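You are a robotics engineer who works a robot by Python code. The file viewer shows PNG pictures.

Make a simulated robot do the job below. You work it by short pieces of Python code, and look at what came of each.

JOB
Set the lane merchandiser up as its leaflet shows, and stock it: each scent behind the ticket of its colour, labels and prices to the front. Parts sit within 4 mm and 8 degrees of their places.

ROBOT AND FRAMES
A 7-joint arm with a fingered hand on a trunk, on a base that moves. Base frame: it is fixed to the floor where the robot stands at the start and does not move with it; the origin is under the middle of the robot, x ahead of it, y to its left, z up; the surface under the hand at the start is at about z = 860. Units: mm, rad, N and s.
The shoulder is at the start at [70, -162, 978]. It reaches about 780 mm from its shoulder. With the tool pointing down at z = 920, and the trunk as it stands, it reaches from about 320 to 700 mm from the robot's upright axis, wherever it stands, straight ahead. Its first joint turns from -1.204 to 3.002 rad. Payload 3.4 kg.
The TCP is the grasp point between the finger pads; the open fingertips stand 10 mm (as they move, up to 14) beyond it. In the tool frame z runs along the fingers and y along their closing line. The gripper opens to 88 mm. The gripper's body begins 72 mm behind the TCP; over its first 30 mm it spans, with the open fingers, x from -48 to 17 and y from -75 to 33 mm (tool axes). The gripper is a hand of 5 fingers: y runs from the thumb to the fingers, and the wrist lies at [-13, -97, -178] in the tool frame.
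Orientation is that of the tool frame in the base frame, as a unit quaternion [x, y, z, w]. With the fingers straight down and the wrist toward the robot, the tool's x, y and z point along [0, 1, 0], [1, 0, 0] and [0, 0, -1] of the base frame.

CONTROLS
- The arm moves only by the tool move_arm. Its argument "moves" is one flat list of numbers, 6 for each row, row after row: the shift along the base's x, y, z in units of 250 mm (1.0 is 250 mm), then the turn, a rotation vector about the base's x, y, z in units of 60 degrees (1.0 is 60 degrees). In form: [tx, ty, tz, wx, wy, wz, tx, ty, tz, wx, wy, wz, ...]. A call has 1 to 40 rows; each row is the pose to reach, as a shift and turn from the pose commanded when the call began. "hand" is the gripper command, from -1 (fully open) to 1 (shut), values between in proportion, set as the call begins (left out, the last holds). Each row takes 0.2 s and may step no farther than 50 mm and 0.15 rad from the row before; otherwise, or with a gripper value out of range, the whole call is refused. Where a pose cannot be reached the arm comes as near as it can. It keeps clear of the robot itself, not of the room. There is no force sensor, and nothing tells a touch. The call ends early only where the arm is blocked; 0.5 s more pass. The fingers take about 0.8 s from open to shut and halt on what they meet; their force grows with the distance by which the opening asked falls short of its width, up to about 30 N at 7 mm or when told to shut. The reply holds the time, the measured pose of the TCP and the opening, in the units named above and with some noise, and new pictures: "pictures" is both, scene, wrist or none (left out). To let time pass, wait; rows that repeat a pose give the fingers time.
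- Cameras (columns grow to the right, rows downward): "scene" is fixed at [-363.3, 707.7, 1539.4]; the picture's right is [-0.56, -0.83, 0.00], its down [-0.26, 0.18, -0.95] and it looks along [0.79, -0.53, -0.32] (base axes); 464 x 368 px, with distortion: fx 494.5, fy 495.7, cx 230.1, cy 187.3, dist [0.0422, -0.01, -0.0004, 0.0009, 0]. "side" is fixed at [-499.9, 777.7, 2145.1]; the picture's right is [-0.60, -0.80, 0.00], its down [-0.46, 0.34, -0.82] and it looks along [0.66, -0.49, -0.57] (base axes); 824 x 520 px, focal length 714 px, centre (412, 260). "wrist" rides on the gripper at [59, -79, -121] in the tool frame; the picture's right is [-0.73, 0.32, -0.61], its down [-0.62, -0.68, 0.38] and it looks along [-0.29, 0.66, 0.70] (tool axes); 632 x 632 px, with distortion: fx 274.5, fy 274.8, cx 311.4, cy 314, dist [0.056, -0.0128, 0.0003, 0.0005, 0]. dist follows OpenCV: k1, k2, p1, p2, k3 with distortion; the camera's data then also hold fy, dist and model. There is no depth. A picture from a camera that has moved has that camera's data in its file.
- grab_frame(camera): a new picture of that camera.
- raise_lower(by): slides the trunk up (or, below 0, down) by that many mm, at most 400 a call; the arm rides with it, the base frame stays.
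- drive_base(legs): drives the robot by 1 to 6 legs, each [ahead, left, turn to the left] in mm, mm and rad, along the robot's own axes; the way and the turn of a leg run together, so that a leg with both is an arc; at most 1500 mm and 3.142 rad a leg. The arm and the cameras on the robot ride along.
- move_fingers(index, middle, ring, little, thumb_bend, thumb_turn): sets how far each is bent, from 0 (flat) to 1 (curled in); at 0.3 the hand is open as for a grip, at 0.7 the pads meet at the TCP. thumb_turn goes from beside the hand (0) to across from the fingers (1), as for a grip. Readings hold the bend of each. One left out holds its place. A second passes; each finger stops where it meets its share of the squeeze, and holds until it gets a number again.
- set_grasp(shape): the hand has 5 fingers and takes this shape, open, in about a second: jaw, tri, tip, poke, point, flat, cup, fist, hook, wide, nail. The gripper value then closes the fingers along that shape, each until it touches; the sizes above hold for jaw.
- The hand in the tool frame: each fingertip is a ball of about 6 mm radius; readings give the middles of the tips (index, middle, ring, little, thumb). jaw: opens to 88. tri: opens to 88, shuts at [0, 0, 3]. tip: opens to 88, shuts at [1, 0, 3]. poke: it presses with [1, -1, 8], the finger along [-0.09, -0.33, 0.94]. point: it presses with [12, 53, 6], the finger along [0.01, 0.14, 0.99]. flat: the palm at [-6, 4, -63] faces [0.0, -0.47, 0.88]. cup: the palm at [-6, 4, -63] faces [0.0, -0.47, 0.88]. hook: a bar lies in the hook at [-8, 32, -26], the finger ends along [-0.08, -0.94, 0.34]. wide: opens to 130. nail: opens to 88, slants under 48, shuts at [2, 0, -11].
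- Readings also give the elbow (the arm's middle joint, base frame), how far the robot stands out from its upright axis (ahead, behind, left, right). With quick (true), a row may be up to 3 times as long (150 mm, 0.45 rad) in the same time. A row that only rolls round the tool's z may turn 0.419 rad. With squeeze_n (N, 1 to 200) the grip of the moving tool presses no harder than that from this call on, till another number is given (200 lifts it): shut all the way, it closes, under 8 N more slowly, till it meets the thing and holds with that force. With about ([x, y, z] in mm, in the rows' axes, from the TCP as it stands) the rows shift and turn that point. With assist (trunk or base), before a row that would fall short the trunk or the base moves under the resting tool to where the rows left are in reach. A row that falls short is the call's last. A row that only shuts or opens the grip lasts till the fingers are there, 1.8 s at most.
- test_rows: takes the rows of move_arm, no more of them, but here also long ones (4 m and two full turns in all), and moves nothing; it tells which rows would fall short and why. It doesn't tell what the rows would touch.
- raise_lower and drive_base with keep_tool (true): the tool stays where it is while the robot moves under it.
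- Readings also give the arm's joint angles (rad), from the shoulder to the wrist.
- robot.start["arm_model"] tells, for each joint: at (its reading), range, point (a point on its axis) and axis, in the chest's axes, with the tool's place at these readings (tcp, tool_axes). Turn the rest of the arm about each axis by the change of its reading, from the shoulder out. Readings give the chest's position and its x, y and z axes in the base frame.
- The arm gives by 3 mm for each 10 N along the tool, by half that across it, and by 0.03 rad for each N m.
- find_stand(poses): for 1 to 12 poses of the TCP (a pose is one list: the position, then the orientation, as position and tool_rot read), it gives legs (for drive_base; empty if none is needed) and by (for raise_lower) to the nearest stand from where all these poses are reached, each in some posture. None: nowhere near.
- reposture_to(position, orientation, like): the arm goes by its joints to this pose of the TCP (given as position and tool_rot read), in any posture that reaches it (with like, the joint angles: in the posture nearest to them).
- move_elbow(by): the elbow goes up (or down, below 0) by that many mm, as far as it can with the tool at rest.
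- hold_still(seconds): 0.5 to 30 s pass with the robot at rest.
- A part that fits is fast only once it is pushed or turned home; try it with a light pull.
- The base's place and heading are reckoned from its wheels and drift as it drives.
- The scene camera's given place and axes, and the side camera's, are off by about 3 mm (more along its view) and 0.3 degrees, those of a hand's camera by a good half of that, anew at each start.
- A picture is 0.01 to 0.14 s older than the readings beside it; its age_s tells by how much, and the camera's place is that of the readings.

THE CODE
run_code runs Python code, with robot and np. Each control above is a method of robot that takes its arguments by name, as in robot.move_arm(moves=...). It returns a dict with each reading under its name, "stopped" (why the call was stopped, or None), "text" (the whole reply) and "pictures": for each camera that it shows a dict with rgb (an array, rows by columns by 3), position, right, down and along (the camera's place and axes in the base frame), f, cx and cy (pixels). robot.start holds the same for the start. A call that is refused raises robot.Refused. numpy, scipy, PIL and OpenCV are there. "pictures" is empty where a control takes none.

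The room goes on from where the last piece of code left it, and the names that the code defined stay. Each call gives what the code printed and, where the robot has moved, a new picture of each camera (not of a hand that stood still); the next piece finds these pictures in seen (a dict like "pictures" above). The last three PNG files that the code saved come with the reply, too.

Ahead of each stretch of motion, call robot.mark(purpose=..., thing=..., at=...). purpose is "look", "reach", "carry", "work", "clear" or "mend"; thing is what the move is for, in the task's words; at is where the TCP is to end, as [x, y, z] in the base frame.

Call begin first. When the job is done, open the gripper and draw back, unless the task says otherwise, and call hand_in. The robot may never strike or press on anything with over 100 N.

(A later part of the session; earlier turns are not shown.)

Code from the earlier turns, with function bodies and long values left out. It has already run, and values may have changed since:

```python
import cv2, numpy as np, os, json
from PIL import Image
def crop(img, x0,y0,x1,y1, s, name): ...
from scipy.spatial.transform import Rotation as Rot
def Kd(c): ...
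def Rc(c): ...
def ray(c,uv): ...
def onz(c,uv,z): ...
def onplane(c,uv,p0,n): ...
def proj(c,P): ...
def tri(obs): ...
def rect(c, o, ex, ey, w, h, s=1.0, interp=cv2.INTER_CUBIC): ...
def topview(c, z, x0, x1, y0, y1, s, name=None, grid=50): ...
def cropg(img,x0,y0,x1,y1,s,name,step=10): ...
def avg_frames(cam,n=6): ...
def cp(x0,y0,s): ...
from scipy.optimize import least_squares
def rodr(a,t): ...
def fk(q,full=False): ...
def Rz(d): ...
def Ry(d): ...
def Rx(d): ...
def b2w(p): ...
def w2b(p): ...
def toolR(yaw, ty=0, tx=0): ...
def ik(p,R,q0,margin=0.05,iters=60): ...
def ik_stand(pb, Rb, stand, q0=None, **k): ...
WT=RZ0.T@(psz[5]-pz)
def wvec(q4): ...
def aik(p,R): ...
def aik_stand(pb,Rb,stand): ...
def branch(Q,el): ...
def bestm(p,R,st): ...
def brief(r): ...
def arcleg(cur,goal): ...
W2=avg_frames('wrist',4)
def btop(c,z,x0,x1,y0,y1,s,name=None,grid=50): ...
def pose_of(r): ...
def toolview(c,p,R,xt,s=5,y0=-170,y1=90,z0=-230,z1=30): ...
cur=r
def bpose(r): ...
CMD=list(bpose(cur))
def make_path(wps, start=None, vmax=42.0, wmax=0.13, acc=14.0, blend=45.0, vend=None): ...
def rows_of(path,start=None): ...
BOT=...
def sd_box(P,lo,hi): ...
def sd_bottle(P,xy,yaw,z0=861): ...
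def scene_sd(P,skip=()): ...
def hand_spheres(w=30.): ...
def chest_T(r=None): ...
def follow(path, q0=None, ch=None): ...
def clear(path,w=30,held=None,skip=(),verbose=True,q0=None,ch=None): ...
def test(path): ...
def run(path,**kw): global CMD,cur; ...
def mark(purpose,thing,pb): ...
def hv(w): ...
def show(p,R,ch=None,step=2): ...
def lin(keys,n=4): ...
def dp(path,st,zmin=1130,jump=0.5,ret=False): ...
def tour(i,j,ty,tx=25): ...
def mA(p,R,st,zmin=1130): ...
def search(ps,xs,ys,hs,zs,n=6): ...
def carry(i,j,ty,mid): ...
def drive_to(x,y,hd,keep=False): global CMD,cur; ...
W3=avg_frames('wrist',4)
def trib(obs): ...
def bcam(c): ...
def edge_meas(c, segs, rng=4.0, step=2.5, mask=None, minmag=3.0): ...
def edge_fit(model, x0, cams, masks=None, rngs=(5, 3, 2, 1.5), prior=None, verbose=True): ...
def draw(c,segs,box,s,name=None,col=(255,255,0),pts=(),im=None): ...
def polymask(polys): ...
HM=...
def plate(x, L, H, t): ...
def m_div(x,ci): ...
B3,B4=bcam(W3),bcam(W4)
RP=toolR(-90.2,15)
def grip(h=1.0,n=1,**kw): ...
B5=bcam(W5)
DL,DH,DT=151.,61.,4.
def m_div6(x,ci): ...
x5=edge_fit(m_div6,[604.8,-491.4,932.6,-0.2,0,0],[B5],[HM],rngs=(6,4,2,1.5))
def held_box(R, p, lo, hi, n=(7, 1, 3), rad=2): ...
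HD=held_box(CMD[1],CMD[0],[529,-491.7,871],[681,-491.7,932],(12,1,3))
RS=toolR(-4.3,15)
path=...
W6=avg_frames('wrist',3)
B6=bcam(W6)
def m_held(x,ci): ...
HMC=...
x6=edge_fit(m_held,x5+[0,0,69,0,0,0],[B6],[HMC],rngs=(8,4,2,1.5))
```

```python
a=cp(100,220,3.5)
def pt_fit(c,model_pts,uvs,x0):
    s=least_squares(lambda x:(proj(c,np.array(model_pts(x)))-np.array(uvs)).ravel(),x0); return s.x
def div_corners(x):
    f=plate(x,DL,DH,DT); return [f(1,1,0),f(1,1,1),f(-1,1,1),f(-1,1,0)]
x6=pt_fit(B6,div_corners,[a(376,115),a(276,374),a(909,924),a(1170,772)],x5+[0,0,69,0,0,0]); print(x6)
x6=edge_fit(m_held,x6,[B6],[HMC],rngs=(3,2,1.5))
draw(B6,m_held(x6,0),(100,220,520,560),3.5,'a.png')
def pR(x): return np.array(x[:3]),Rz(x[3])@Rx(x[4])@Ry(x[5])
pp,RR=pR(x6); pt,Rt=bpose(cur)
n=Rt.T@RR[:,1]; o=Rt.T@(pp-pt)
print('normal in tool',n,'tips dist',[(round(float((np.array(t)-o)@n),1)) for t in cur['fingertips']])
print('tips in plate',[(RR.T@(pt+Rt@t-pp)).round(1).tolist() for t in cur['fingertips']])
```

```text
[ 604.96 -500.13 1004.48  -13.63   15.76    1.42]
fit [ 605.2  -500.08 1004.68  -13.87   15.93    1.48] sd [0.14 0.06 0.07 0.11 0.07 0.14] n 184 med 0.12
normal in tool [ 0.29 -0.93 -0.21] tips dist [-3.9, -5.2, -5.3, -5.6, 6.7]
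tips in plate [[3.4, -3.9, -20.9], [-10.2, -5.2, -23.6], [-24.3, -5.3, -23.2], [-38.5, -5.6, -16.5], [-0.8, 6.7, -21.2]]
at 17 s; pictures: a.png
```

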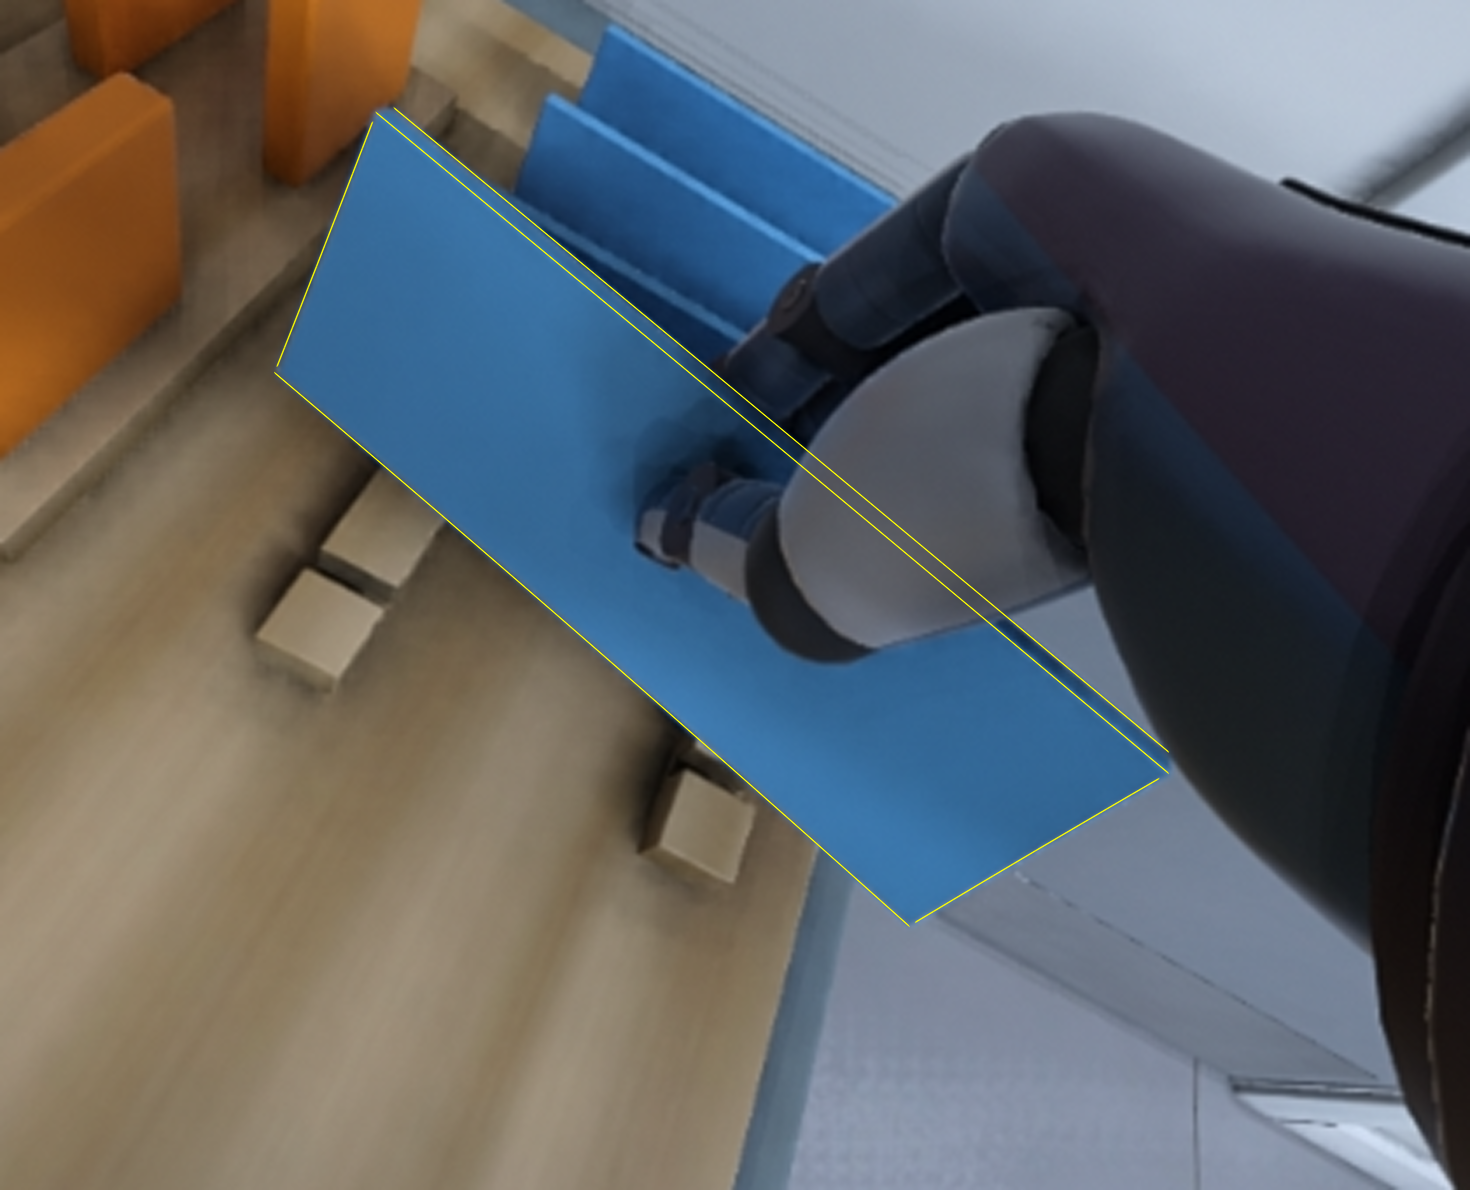

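```python
def inhand(pp,RR,r=None):
    pt,Rt=bpose(cur if r is None else r); return Rt.T@(pp-pt),Rt.T@RR
def tool_for(ih,pp,RR):
    Rt=RR@ih[1].T; return np.array(pp,float)-Rt@ih[0],Rt
IH=inhand(*pR(x6))
def plate_spheres(ih,L,H,n=(12,3),rad=2):
    g=np.array([[a,0,-c] for a in np.linspace(-L/2,L/2,n[0]) for c in np.linspace(0,H,n[1])])
    return np.c_[g@ih[1].T+ih[0],np.full(len(g),rad)]
HD=plate_spheres(IH,DL,DH)
TY=-4.3
pS,RS=tool_for(IH,[711,102,1000],Rz(TY+90)); print(pS,RS@WT)
def Rpl(yaw): return tool_for(IH,[0,0,0],Rz(yaw))[1]
path=make_path([([610,-470,1085],Rpl(0),60),([690,-240,1130],Rpl(55),120),([711,70,1130],RS,70),(pS,RS)],acc=12)
clear(path,4,HD,skip=('top',)); test(path)
pF,RF=tool_for(IH,[711,102,938],Rz(TY+90))
clear([(pF,RF)],4,HD,skip=('top',),q0=follow(path)[-1][0])
```

```text
[709.16  99.04 980.65] [-129.98  -72.81  137.7 ]
rows 24 clear: held-green2 19@5, held-purp1 31@9, held-green1 38@11, hand-yel1 45@23, held-ledge 50@11, arm-yel1 62@23
  min margin 0.17, max dq 0.14 q end [ 1.76  0.39 -2.09  2.01  0.41 -0.86  1.96] elbow [ 510. -197. 1239.]
  test: every row is in reach
rows 1 clear: arm-yel1 17@0, hand-yel1 23@0, held-yel1 84@0, hand-pink1 107@0, held-pink1 117@0, held-green1 140@0
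  min margin 0.44, max dq 0.18 q end [ 1.59  0.37 -2.13  1.92  0.23 -0.86  2.01] elbow [ 516. -191. 1189.]
at 17 s; pictures: scene, wrist, side
```

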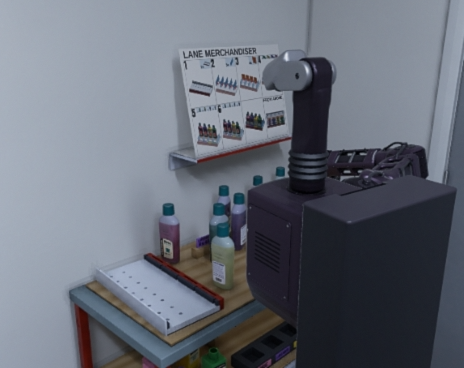

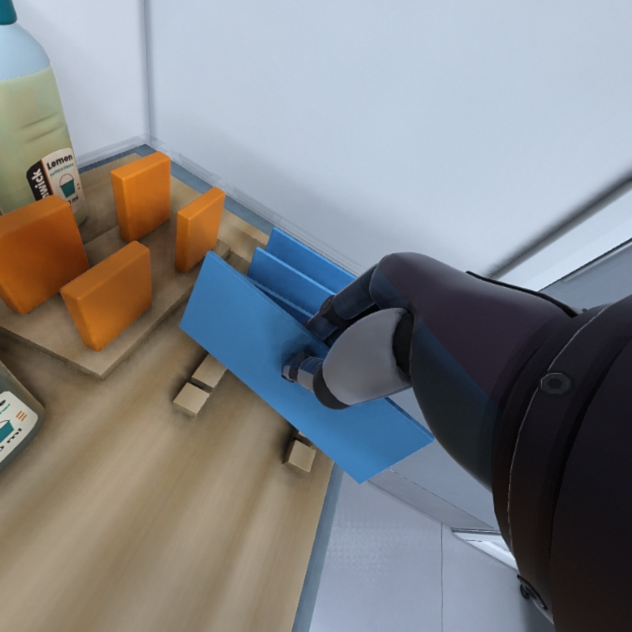

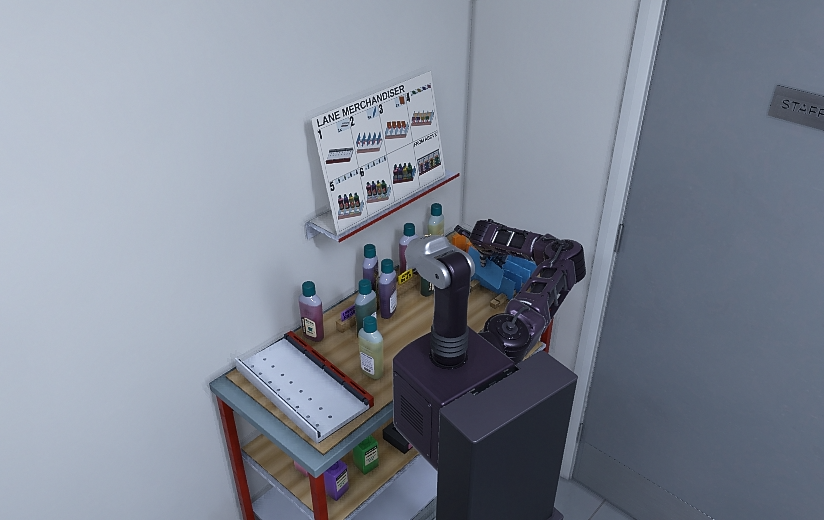

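```python
path=make_path([([606,-475,1105],Rpl(0),60),([685,-240,1138],Rpl(55),120),([711,70,1130],RS,70),(pS,RS)],acc=12)
clear(path,4,HD,skip=('top',))
run(path); print(cur['fingertips'])
W7=avg_frames('wrist',4); B7=bcam(W7)
def x_from_ih(ih,r=None):
    pt,Rt=bpose(cur if r is None else r); R=Rt@ih[1]; e=Rot.from_matrix(R).as_euler('ZXY',degrees=True); return np.r_[pt+Rt@ih[0],e]
x7=edge_fit(m_held,x_from_ih(IH),[B7],[HMC],rngs=(5,3,2,1.5))
draw(B7,m_held(x7,0),(60,180,520,600),3.3,'a.png')
```

```text
rows 24 clear: held-green2 32@5, held-purp1 43@9, hand-yel1 45@23, held-green1 46@11, held-ledge 54@12, arm-yel1 62@23
  min margin 0.12, max dq 0.18 q end [ 1.76  0.39 -2.09  2.01  0.41 -0.86  1.96] elbow [ 510. -197. 1239.]
t 21.8 stop None b [707.5  97.2 981.8] err [-1.6 -1.8  1.1] [ 0.04  0.1  -0.09] w 0.2 q [ 1.62  0.46 -1.9   2.02  0.47 -0.95  1.75] el [ 504. -213. 1197.] ch 1194.4
[[5.1, 6.3, 2.2], [-9.5, 3.6, 3.5], [-23.0, 1.1, -0.3], [-35.2, 1.2, -10.7], [-0.1, -4.7, 0.6]]
fit [ 708.91  100.24 1002.82   86.44   -1.65    0.53] sd [0.07 0.27 0.07 0.25 0.15 0.17] n 107 med 0.17
at 22 s; pictures: scene, wrist, side, a.png
```

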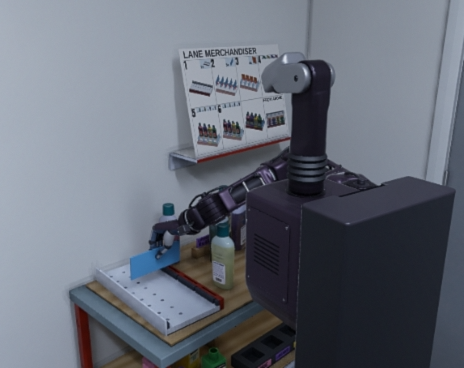

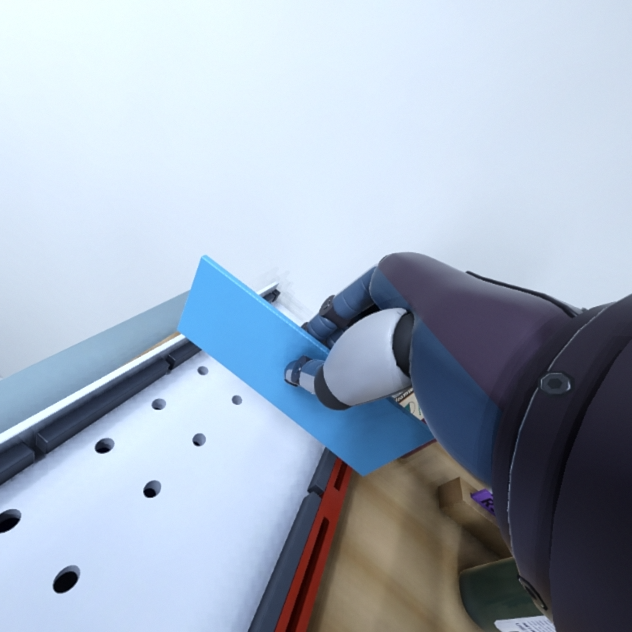

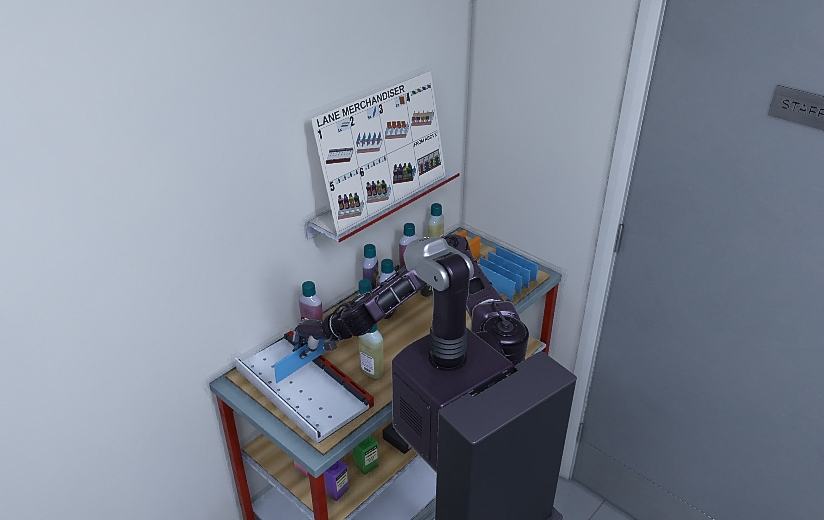

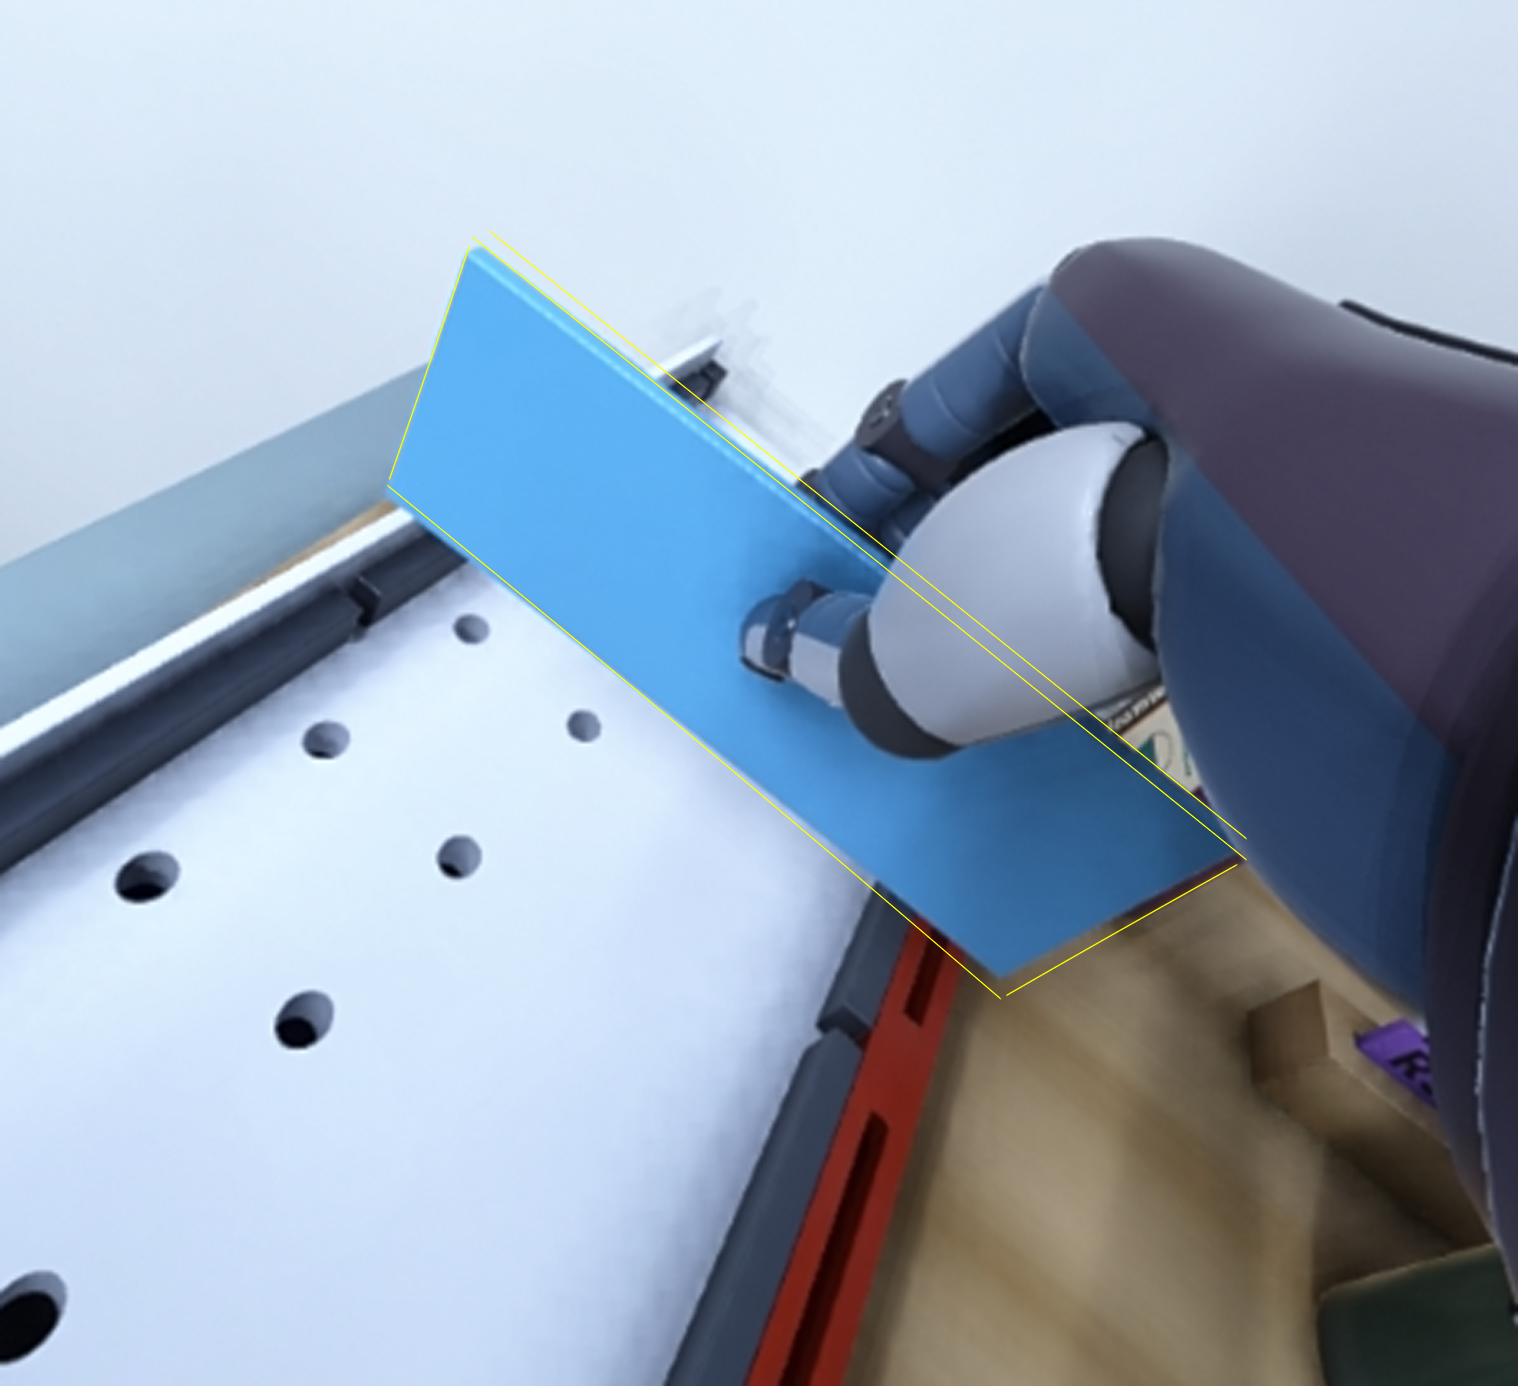

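```python
BLUE=np.array([-0.7,0,0.7])
def m_sil(x,ci):
    f=plate(x,DL,DH,DT)
    return [(f(-1,-1,0),f(1,-1,0),BLUE),(f(-1,1,0.03),f(-1,1,.97),BLUE),(f(1,1,0.03),f(1,1,.97),BLUE),(f(-1,1,1),f(1,1,1),BLUE)]
def fit_held(B,x0):
    x=edge_fit(m_sil,x0,[B],[HMC],rngs=(14,8,4,2),verbose=False,prior=[5,5,5,5,5,5])
    return edge_fit(m_sil,x,[B],[HMC],rngs=(2,1.5))
x7=fit_held(B7,x_from_ih(IH))
draw(B7,m_held(x7,0),(160,230,460,500),4.5,'a.png')
i1=cropg(W7['rgb'],0,400,90,490,8,None,10); i2=cropg(W7['rgb'],140,320,230,410,8,None,10); i3=cropg(W7['rgb'],280,445,370,535,8,None,10);i4=cropg(W7['rgb'],230,250,320,340,8,None,10)
Image.fromarray(np.vstack([np.hstack([i1,i2]),np.hstack([i3,i4])])).save('b.png')
btop(W7,880,600,900,-20,220,4.5,'c.png',20)
```

```text
fit [ 709.83   98.84 1000.52   88.96   -3.07   -0.01] sd [0.06 0.11 0.05 0.08 0.06 0.07] n 150 med 0.05
at 22 s; pictures: a.png, b.png, c.png
```

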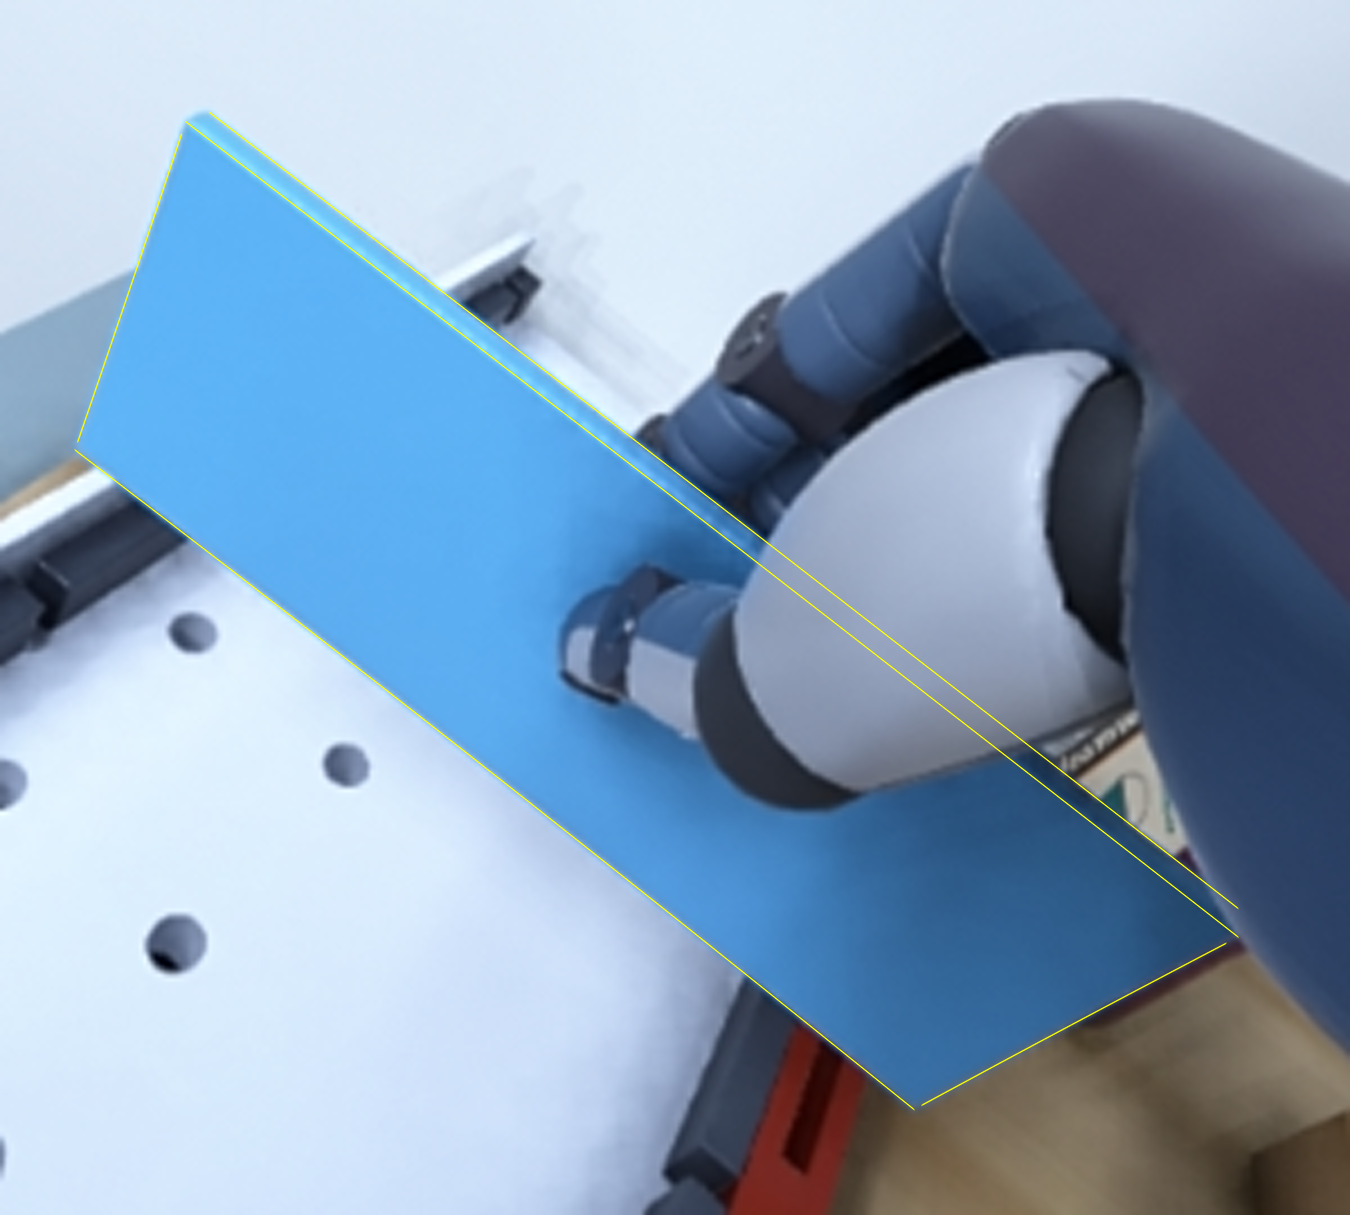

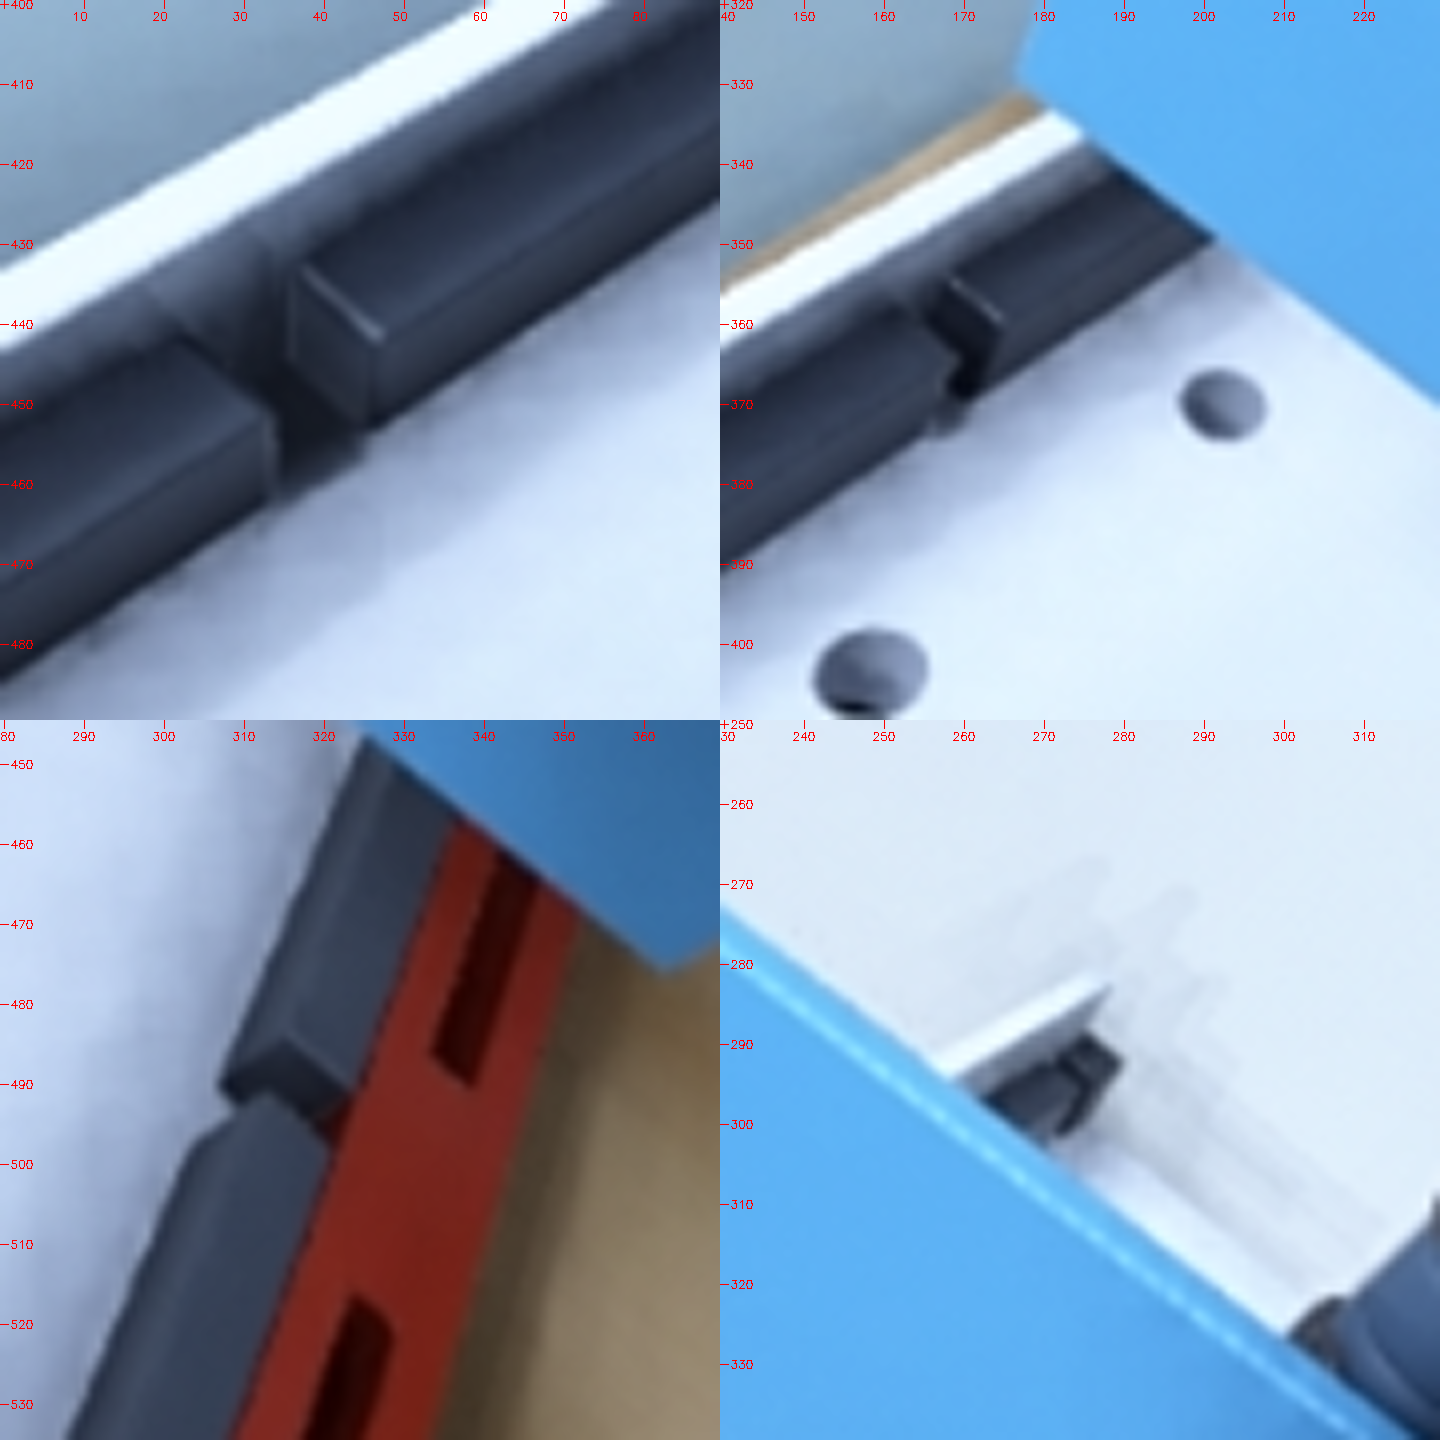

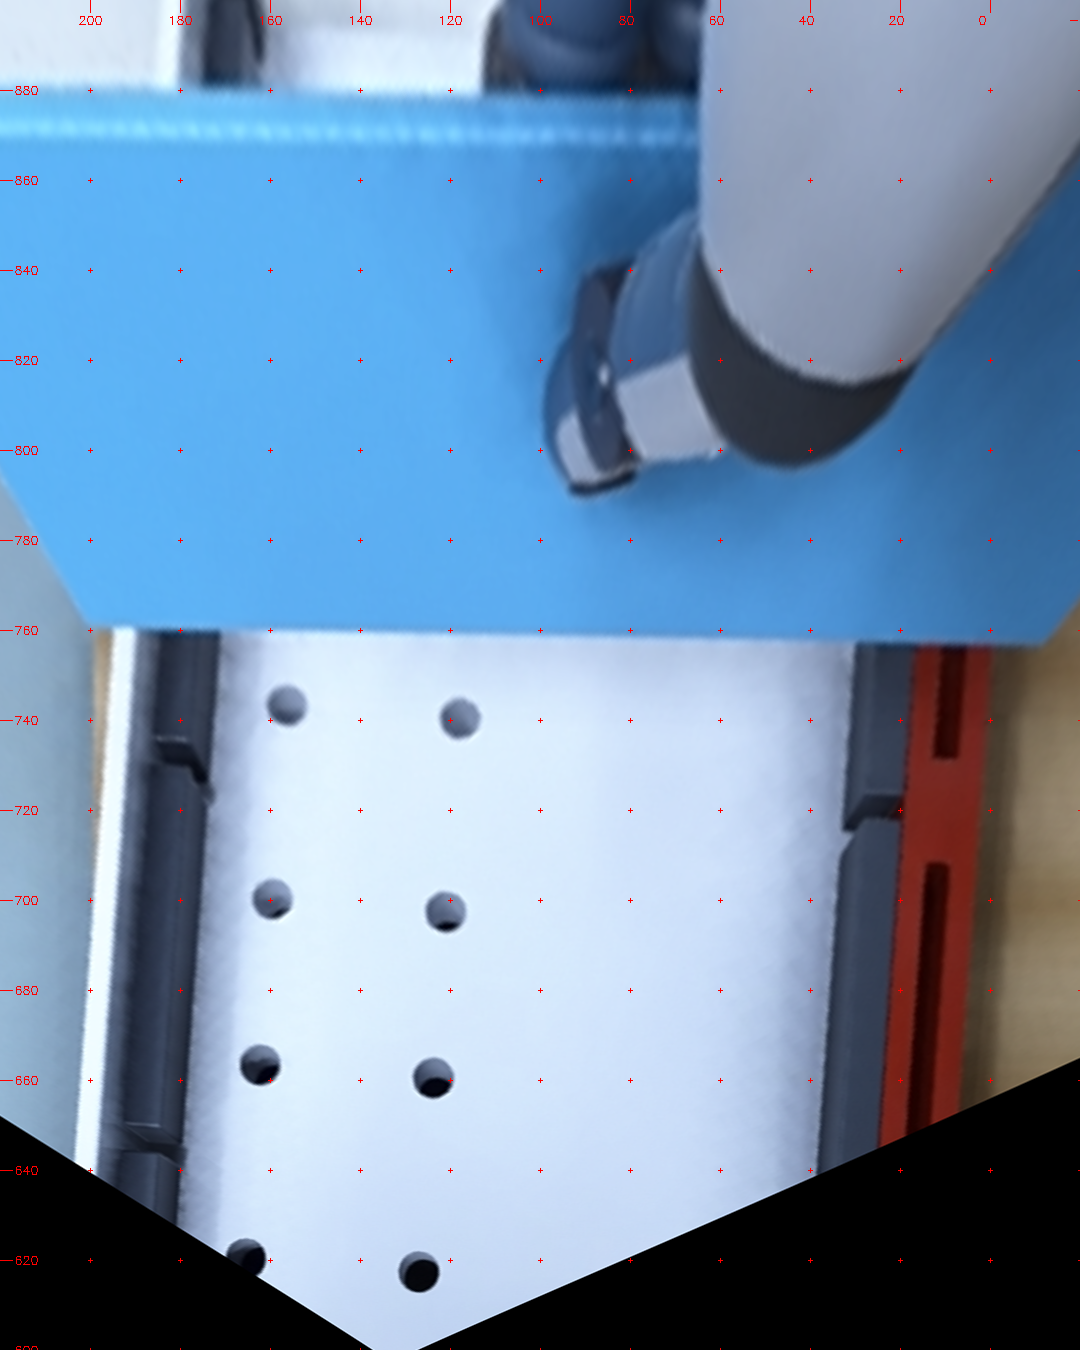

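```python
def circ(o,R,r_,n=10):
    a=np.linspace(0,2*np.pi,n+1); k=1/np.cos(np.pi/n)**0.67
    P=[o+R@np.array([r_*k*np.cos(t),r_*k*np.sin(t),0]) for t in a]; return list(zip(P[:-1],P[1:]))
def trayT(x):
    R=Rz(x[3])@Rx(x[4])@Ry(x[5]); o=np.array(x[:3],float); return (lambda u,v,z: o+R@np.array([u,v,z],float)),o,R
# hole fit, two views
def m_holes(x,ci):
    f,o,R=trayT(x); P,hs,gap,hr=x[6:10]; S=[]
    for k in range(4):
        for s_ in(-1,1):
            for v in(0,gap):
                u=(k-1.5)*P+s_*hs
                if ci==0 and not(-70<u<25): continue
                if ci==1 and not(u>90 or (u>50 and v==0)): continue
                S+=circ(f(u,v,0),R,hr)
    return S
x0=[712.5+3,119.0,886,-4.4,0,0,77.7,18,37.4,4.4]
print(w2b(onz(W7,proj(B7,[719,119.3,880]),886)))
x0[:2]=w2b(onz(W7,proj(B7,[719,119.3,880]),886))[:2]
xa=edge_fit(lambda x,ci:m_holes(x,0),x0,[B7],prior=[50,50,0.01,5,2,2,5,5,5,5],rngs=(3,2,1.5))
xb=edge_fit(lambda x,ci:m_holes(x,1),[712.5,119.5,886,-4.3,0,0,77.7,18,37.4,4.4],[B3],prior=[50,50,0.01,5,.01,.01,5,5,5,5],rngs=(2,1.5))
print(B7['position'],B3['position'])
for W,nm in((W2,'W2'),):
    xc=edge_fit(lambda x,ci:[s for k in range(1,4) for s_ in(-1,1) for v in(0,x[8]) if not(k==1 and s_==-1 and v>0) for s in circ(trayT(x)[0]((k-1.5)*x[6]+s_*x[7],v,0),trayT(x)[2],x[9])],[714.6,114.4,886,-4.3,0,0,77.7,18,37.4,4.4],[bcam(W)],prior=[50,50,0.01,5,.01,.01,5,5,5,5],rngs=(2,1.5))
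c1=cp(0,400,8); c3=cp(280,445,8)
def pts(y):
    f,o,R=trayT(xa); P=xa[6]; sw,h,vr0,vr1,vf1,vf0=y
    return [f(-P+sw/2,vr0,h),f(-P+sw/2,vr0,0),f(-P+sw/2,vr1,h),f(-P+sw/2,vr1,0),f(-P-sw/2,vr0,h),f(-P-sw/2,vr0,0),f(-P-sw/2,vr1,h),
            f(sw/2,vf1,h),f(sw/2,vf1,0),f(sw/2,vf0,h),f(-sw/2,vf1,h),f(-sw/2,vf1,0),f(-sw/2,vf0,h)]
uv=[c1(383,338),c1(372,432),c1(300,262),c1(292,355),c1(270,415),c1(275,500),c1(178,336),c3(288,315),c3(218,365),c3(357,372),c3(272,370),c3(192,425),c3(330,425)]
y=pt_fit(B7,pts,uv,[5.5,14,52,62,-84,-94]); print(y); print((proj(B7,np.array(pts(y)))-uv).round(1).tolist())
```

```text
[715.35 119.03 886.  ]
fit [715.3  119.17 886.    -4.23   0.07   0.4   77.95  17.97  37.42   4.28] sd [0.06 0.05 0.01 0.09 0.26 0.47 0.27 0.04 0.11 0.02] n 130 med 0.06
fit [712.89 118.94 886.    -4.29   0.    -0.    77.76  17.96  37.28   3.75] sd [0.27 0.24 0.01 0.14 0.01 0.01 0.21 0.09 0.18 0.05] n 110 med 0.07
[ 593.38  110.02 1086.4 ] [ 619.47  -56.21 1544.7 ]
fit [714.35 114.17 886.    -4.36   0.    -0.    77.71  17.97  37.41   3.52] sd [0.06 0.08 0.01 0.05 0.01 0.01 0.07 0.05 0.12 0.04] n 230 med 0.07
[  5.51  13.73  52.65  60.02 -83.96 -91.06]
[[-0.3, 0.4], [0.2, 0.4], [-0.7, 0.2], [-0.1, 0.8], [-0.2, -0.2], [-1.1, 0.9], [0.1, -0.4], [0.5, -0.3], [-0.4, 0.4], [-0.4, -0.4], [-0.3, 0.1], [-0.1, 0.1], [0.3, 0.4]]
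at 22 s; pictures: none, as the robot has not moved
```

```python
TP,THS,TGAP,THR=77.75,17.95,37.35,4.28
def hull_mask(c,pts,grow=4):
    U=proj(c,np.array(pts)); U=U[U[:,0]>-5000]; m=np.zeros(c['rgb'].shape[:2],np.uint8)
    if len(U)>=3:
        cv2.fillConvexPoly(m,cv2.convexHull(np.int32(np.clip(U,-3000,3000))),1); m=cv2.dilate(m,np.ones((2*grow+1,2*grow+1),np.uint8))
    return m>0
def plate_pts(x,L,H,t,n=5):
    f=plate(x,L,H,t); return [f(a,b,c) for a in np.linspace(-1,1,n) for b in(-1,1) for c in np.linspace(0,1,3)]
def tray_holes(x):
    f,o,R=trayT(x); return [s for k in range(4) for s_ in(-1,1) for v in(0,TGAP) for s in circ(f((k-1.5)*TP+s_*THS,v,0),R,THR,8)]
def tray_long(x,y):
    f,o,R=trayT(x); S=[]; vr0,vf1,vf0,vfo,vw0,vw1,ts0,ts1,tl=y; h=14.; hw=22.
    for k in range(4):
        a,b=(k-2)*TP+8,(k-1)*TP-8; c=(k-1.5)*TP
        S+=[(f(a,vr0,0),f(b,vr0,0)),(f(a,vf1,0),f(b,vf1,0)),(f(a,vf0,h),f(b,vf0,h)),(f(a,vfo,h),f(b,vfo,h)),(f(a,vw0,hw),f(b,vw0,hw)),(f(a,vw1,hw),f(b,vw1,hw)),
            (f(c-tl+3,ts0,h),f(c+tl-3,ts0,h)),(f(c-tl+3,ts1,h),f(c+tl-3,ts1,h)),(f(c-tl,ts0-.7,h),f(c-tl,ts1+.7,h)),(f(c+tl,ts0-.7,h),f(c+tl,ts1+.7,h))]
    return S
M7=HMC|hull_mask(B7,plate_pts(x7,DL,DH,DT))
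xt=edge_fit(lambda x,ci:tray_holes(x),xa[:6],[B7],[M7],prior=[50,50,5,5,.2,.2],rngs=(2,1.5))
TYL=edge_fit(lambda y,ci:tray_long(xt,y),[52.6,-84,-91,-107,60,64,-96.5,-101,28.5],[B7],[M7],rngs=(3,2,1.5))
draw(B7,tray_holes(xt)+tray_long(xt,TYL),(0,260,400,632),3.7,'a.png')
```

```text
fit [715.1  119.16 886.31  -4.24   0.07   0.32] sd [0.06 0.05 0.13 0.04 0.1  0.12] n 155 med 0.1
fit [  52.62  -83.68  -91.09 -106.55   61.02   65.37  -96.39 -101.3    28.21] sd [0.03 0.03 0.04 0.03 0.03 0.03 0.03 0.03 0.18] n 447 med 0.07
at 22 s; pictures: a.png
```

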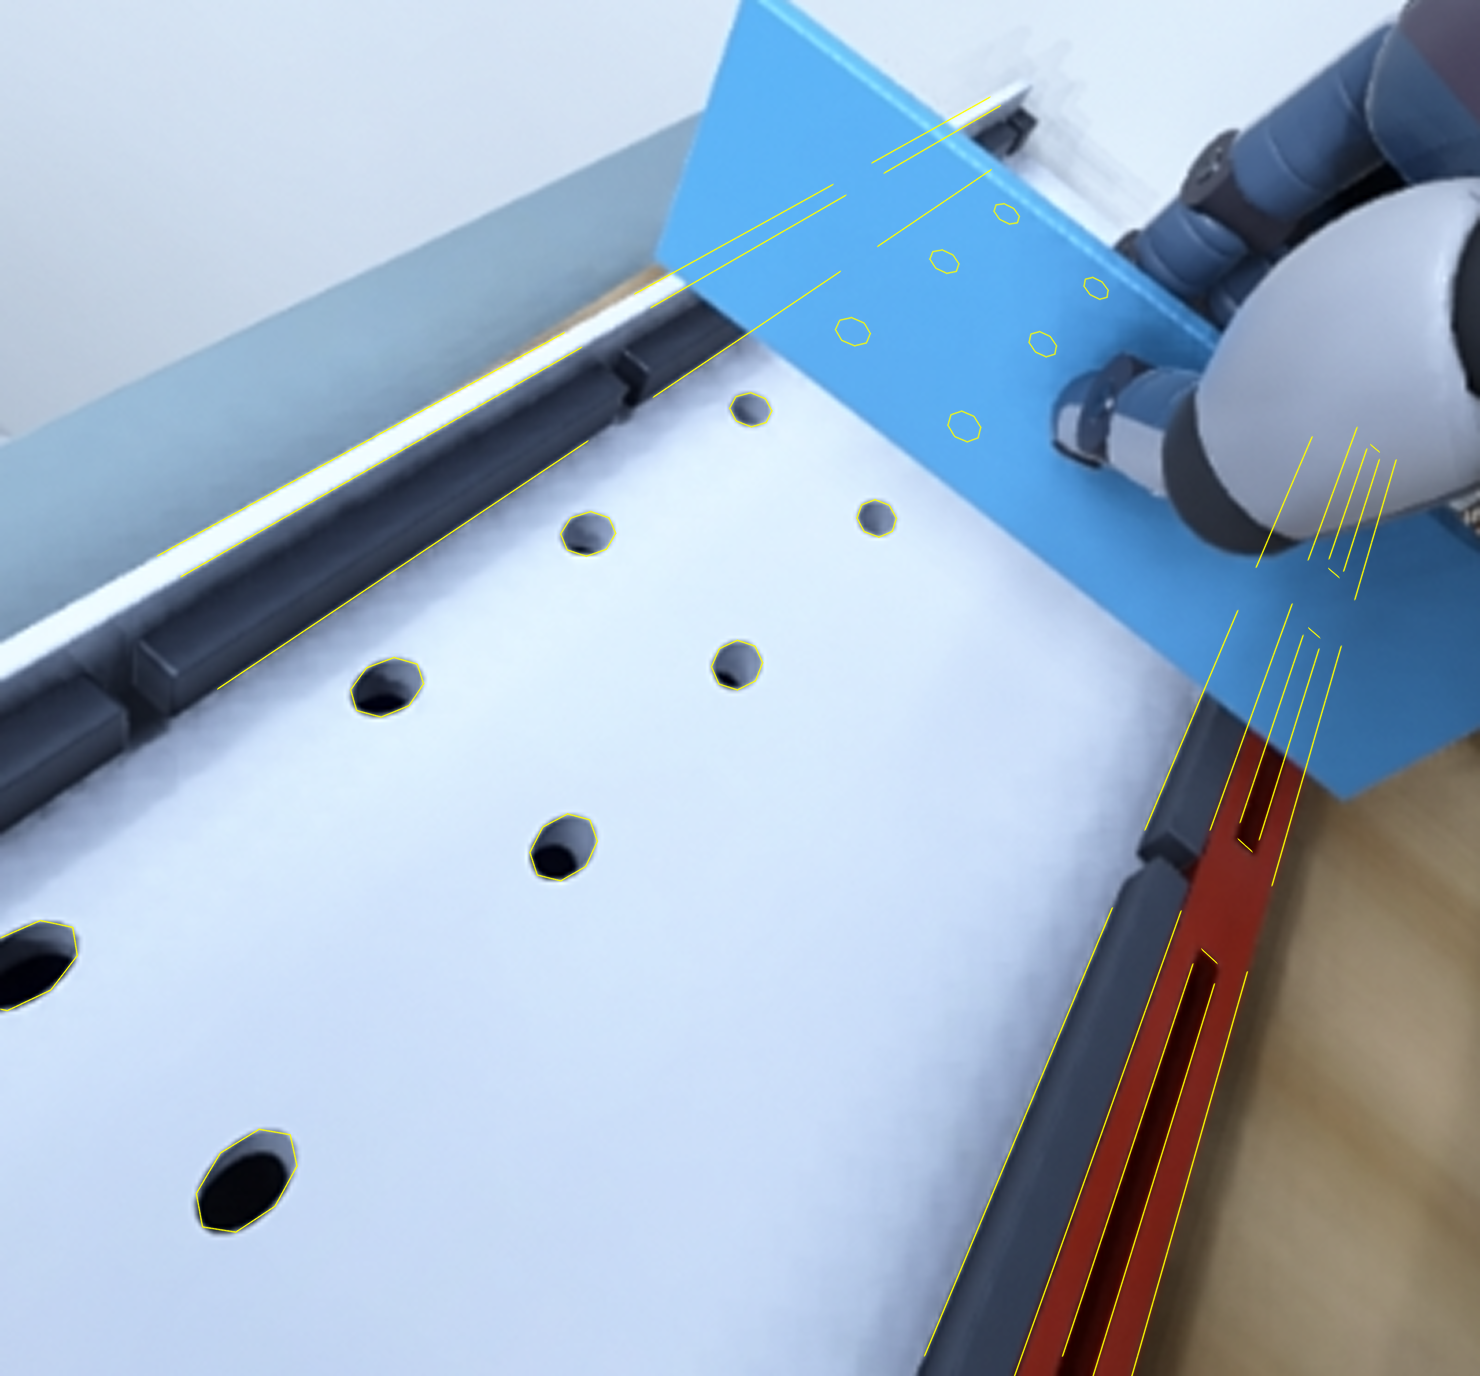

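```python
print(seen['wrist']['position'],W7['position'],cur['pictures'].keys())
views=[B3,B4,B5,B6,B7]
def pert(c,d,m):
    R=Rc(c); dR=Rot.from_rotvec(np.radians(m[3:]+d[3:])).as_matrix(); R2=dR@R
    o=dict(c); o['position']=c['position']+R.T@(m[:3]+d[:3]); o['right'],o['down'],o['along']=R2; return o
def rack_segs(x,ci):
    # x: z top, L,H, yaw, then (xc,y) for 5 plates
    S=[]
    for k in range(5):
        f=plate([x[4+2*k],x[5+2*k],x[0],x[3],x[14+k],0],x[1],x[2],4.)
        if k==0 and ci in(2,3): continue
        if ci==3 and k in(1,2): continue
        S+=[(f(-1,-1,0),f(1,-1,0))]
        top=1. if k==0 else 0.45 if ci else 0.15
        S+=[(f(1,1,0.03),f(1,1,.97*top))]
        if ci==0 or k==0: S+=[(f(-1,1,0.03),f(-1,1,.97*(1 if k==0 else .5)))]
        if k==0: S+=[(f(-1,1,1),f(-.8,1,1)),(f(-.4,1,1),f(.4,1,1)),(f(.8,1,1),f(1,1,1))]
    return S
xr=np.r_[932.6,151,61,-0.2,[v for k in range(5) for v in(604.6,-491.5-40.2*k)],np.zeros(5)]
M6=HMC|hull_mask(B6,plate_pts(x6,DL,DH,DT))
masks=[None,HM,HMC,M6,M7]
def scene_segs(z,ci):
    S=[]
    if ci<4: S+=rack_segs(z[:19],ci)
    if ci in(0,4):
        xt_=np.r_[z[19:23],0,0]; f,o,R=trayT(xt_); k=z[23]
        S+=[(o+(a-o)*k,o+(b-o)*k) for a,b in tray_holes(xt_)]
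    return S
z=np.r_[xr,714,119,886.3,-4.25,1.0,np.zeros(6),np.zeros(30)]
z[24:]=0
def cams_of(z): return [pert(c,z[30+6*i:36+6*i],z[24:30]) for i,c in enumerate(views)]
for rng in(5,3,2,1.5):
    cs=cams_of(z); D=[]
    for ci,c in enumerate(cs):
        mm=edge_meas(c,scene_segs(z,ci),rng if ci else min(rng,2.5),mask=masks[ci]); D.append([np.array([m[j] for m in mm]) for j in range(5)])
    def res(z):
        o=[]
        for ci,c in enumerate(cams_of(z)):
            k,f,u,n,w=D[ci]; S=np.array([[s[0],s[1]] for s in scene_segs(z,ci)]); e=((proj(c,S[k,0]+(S[k,1]-S[k,0])*f[:,None])-u)*n).sum(1)*w/0.5
            o.append(np.sign(e)*np.sqrt(np.log1p(e*e)))
        o+=[z[24:30]/[1.2,1.2,1.2,.12,.12,.12],z[30:]/np.tile([.3,.3,.3,.04,.04,.04],5),z[14:19]/1.0]
        return np.concatenate(o)
    s=least_squares(res,z,max_nfev=15); z=s.x
sd=np.sqrt(np.diag(np.linalg.pinv(s.jac.T@s.jac)))
print('rack',z[:19],sd[:4]); print('tray',z[19:23],z[23]*TP,sd[19:23],sd[23]*TP); print('mount',z[24:30],sd[24:30]); print(z[30:].reshape(5,6))
cs=cams_of(z)
Image.fromarray(np.hstack([draw(cs[1],scene_segs(z,1),(160,150,460,480),2.5),draw(cs[2],scene_segs(z,2),(160,150,460,480),2.5)])).save('a.png')
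```

```text
[ 561.1  222.2 1086.4] [ 561.1  222.2 1086.4] dict_keys([])
rack [ 933.32  150.61   60.9    -0.31  604.   -490.97  603.95 -531.23  603.6  -571.16  603.57 -611.25  603.6  -651.53    0.2     0.18    0.      0.15   -0.4 ] [1.13 0.36 0.63 0.12]
tray [713.94 118.36 888.65  -4.28] 76.91067031579067 [0.76 0.59 1.41 0.12] 0.3668862505057254
mount [ 0.85  0.36 -0.01 -0.02  0.04 -0.06] [0.78 0.73 0.87 0.07 0.07 0.09]
[[ 0.02 -0.06  0.03 -0.01 -0.01 -0.02]
 [ 0.13  0.3  -0.39 -0.03 -0.02  0.03]
 [ 0.14 -0.12  0.46  0.06  0.03 -0.03]
 [-0.25 -0.13 -0.08 -0.01  0.02  0.  ]
 [ 0.01  0.04 -0.01 -0.   -0.01  0.  ]]
at 22 s; pictures: a.png
```

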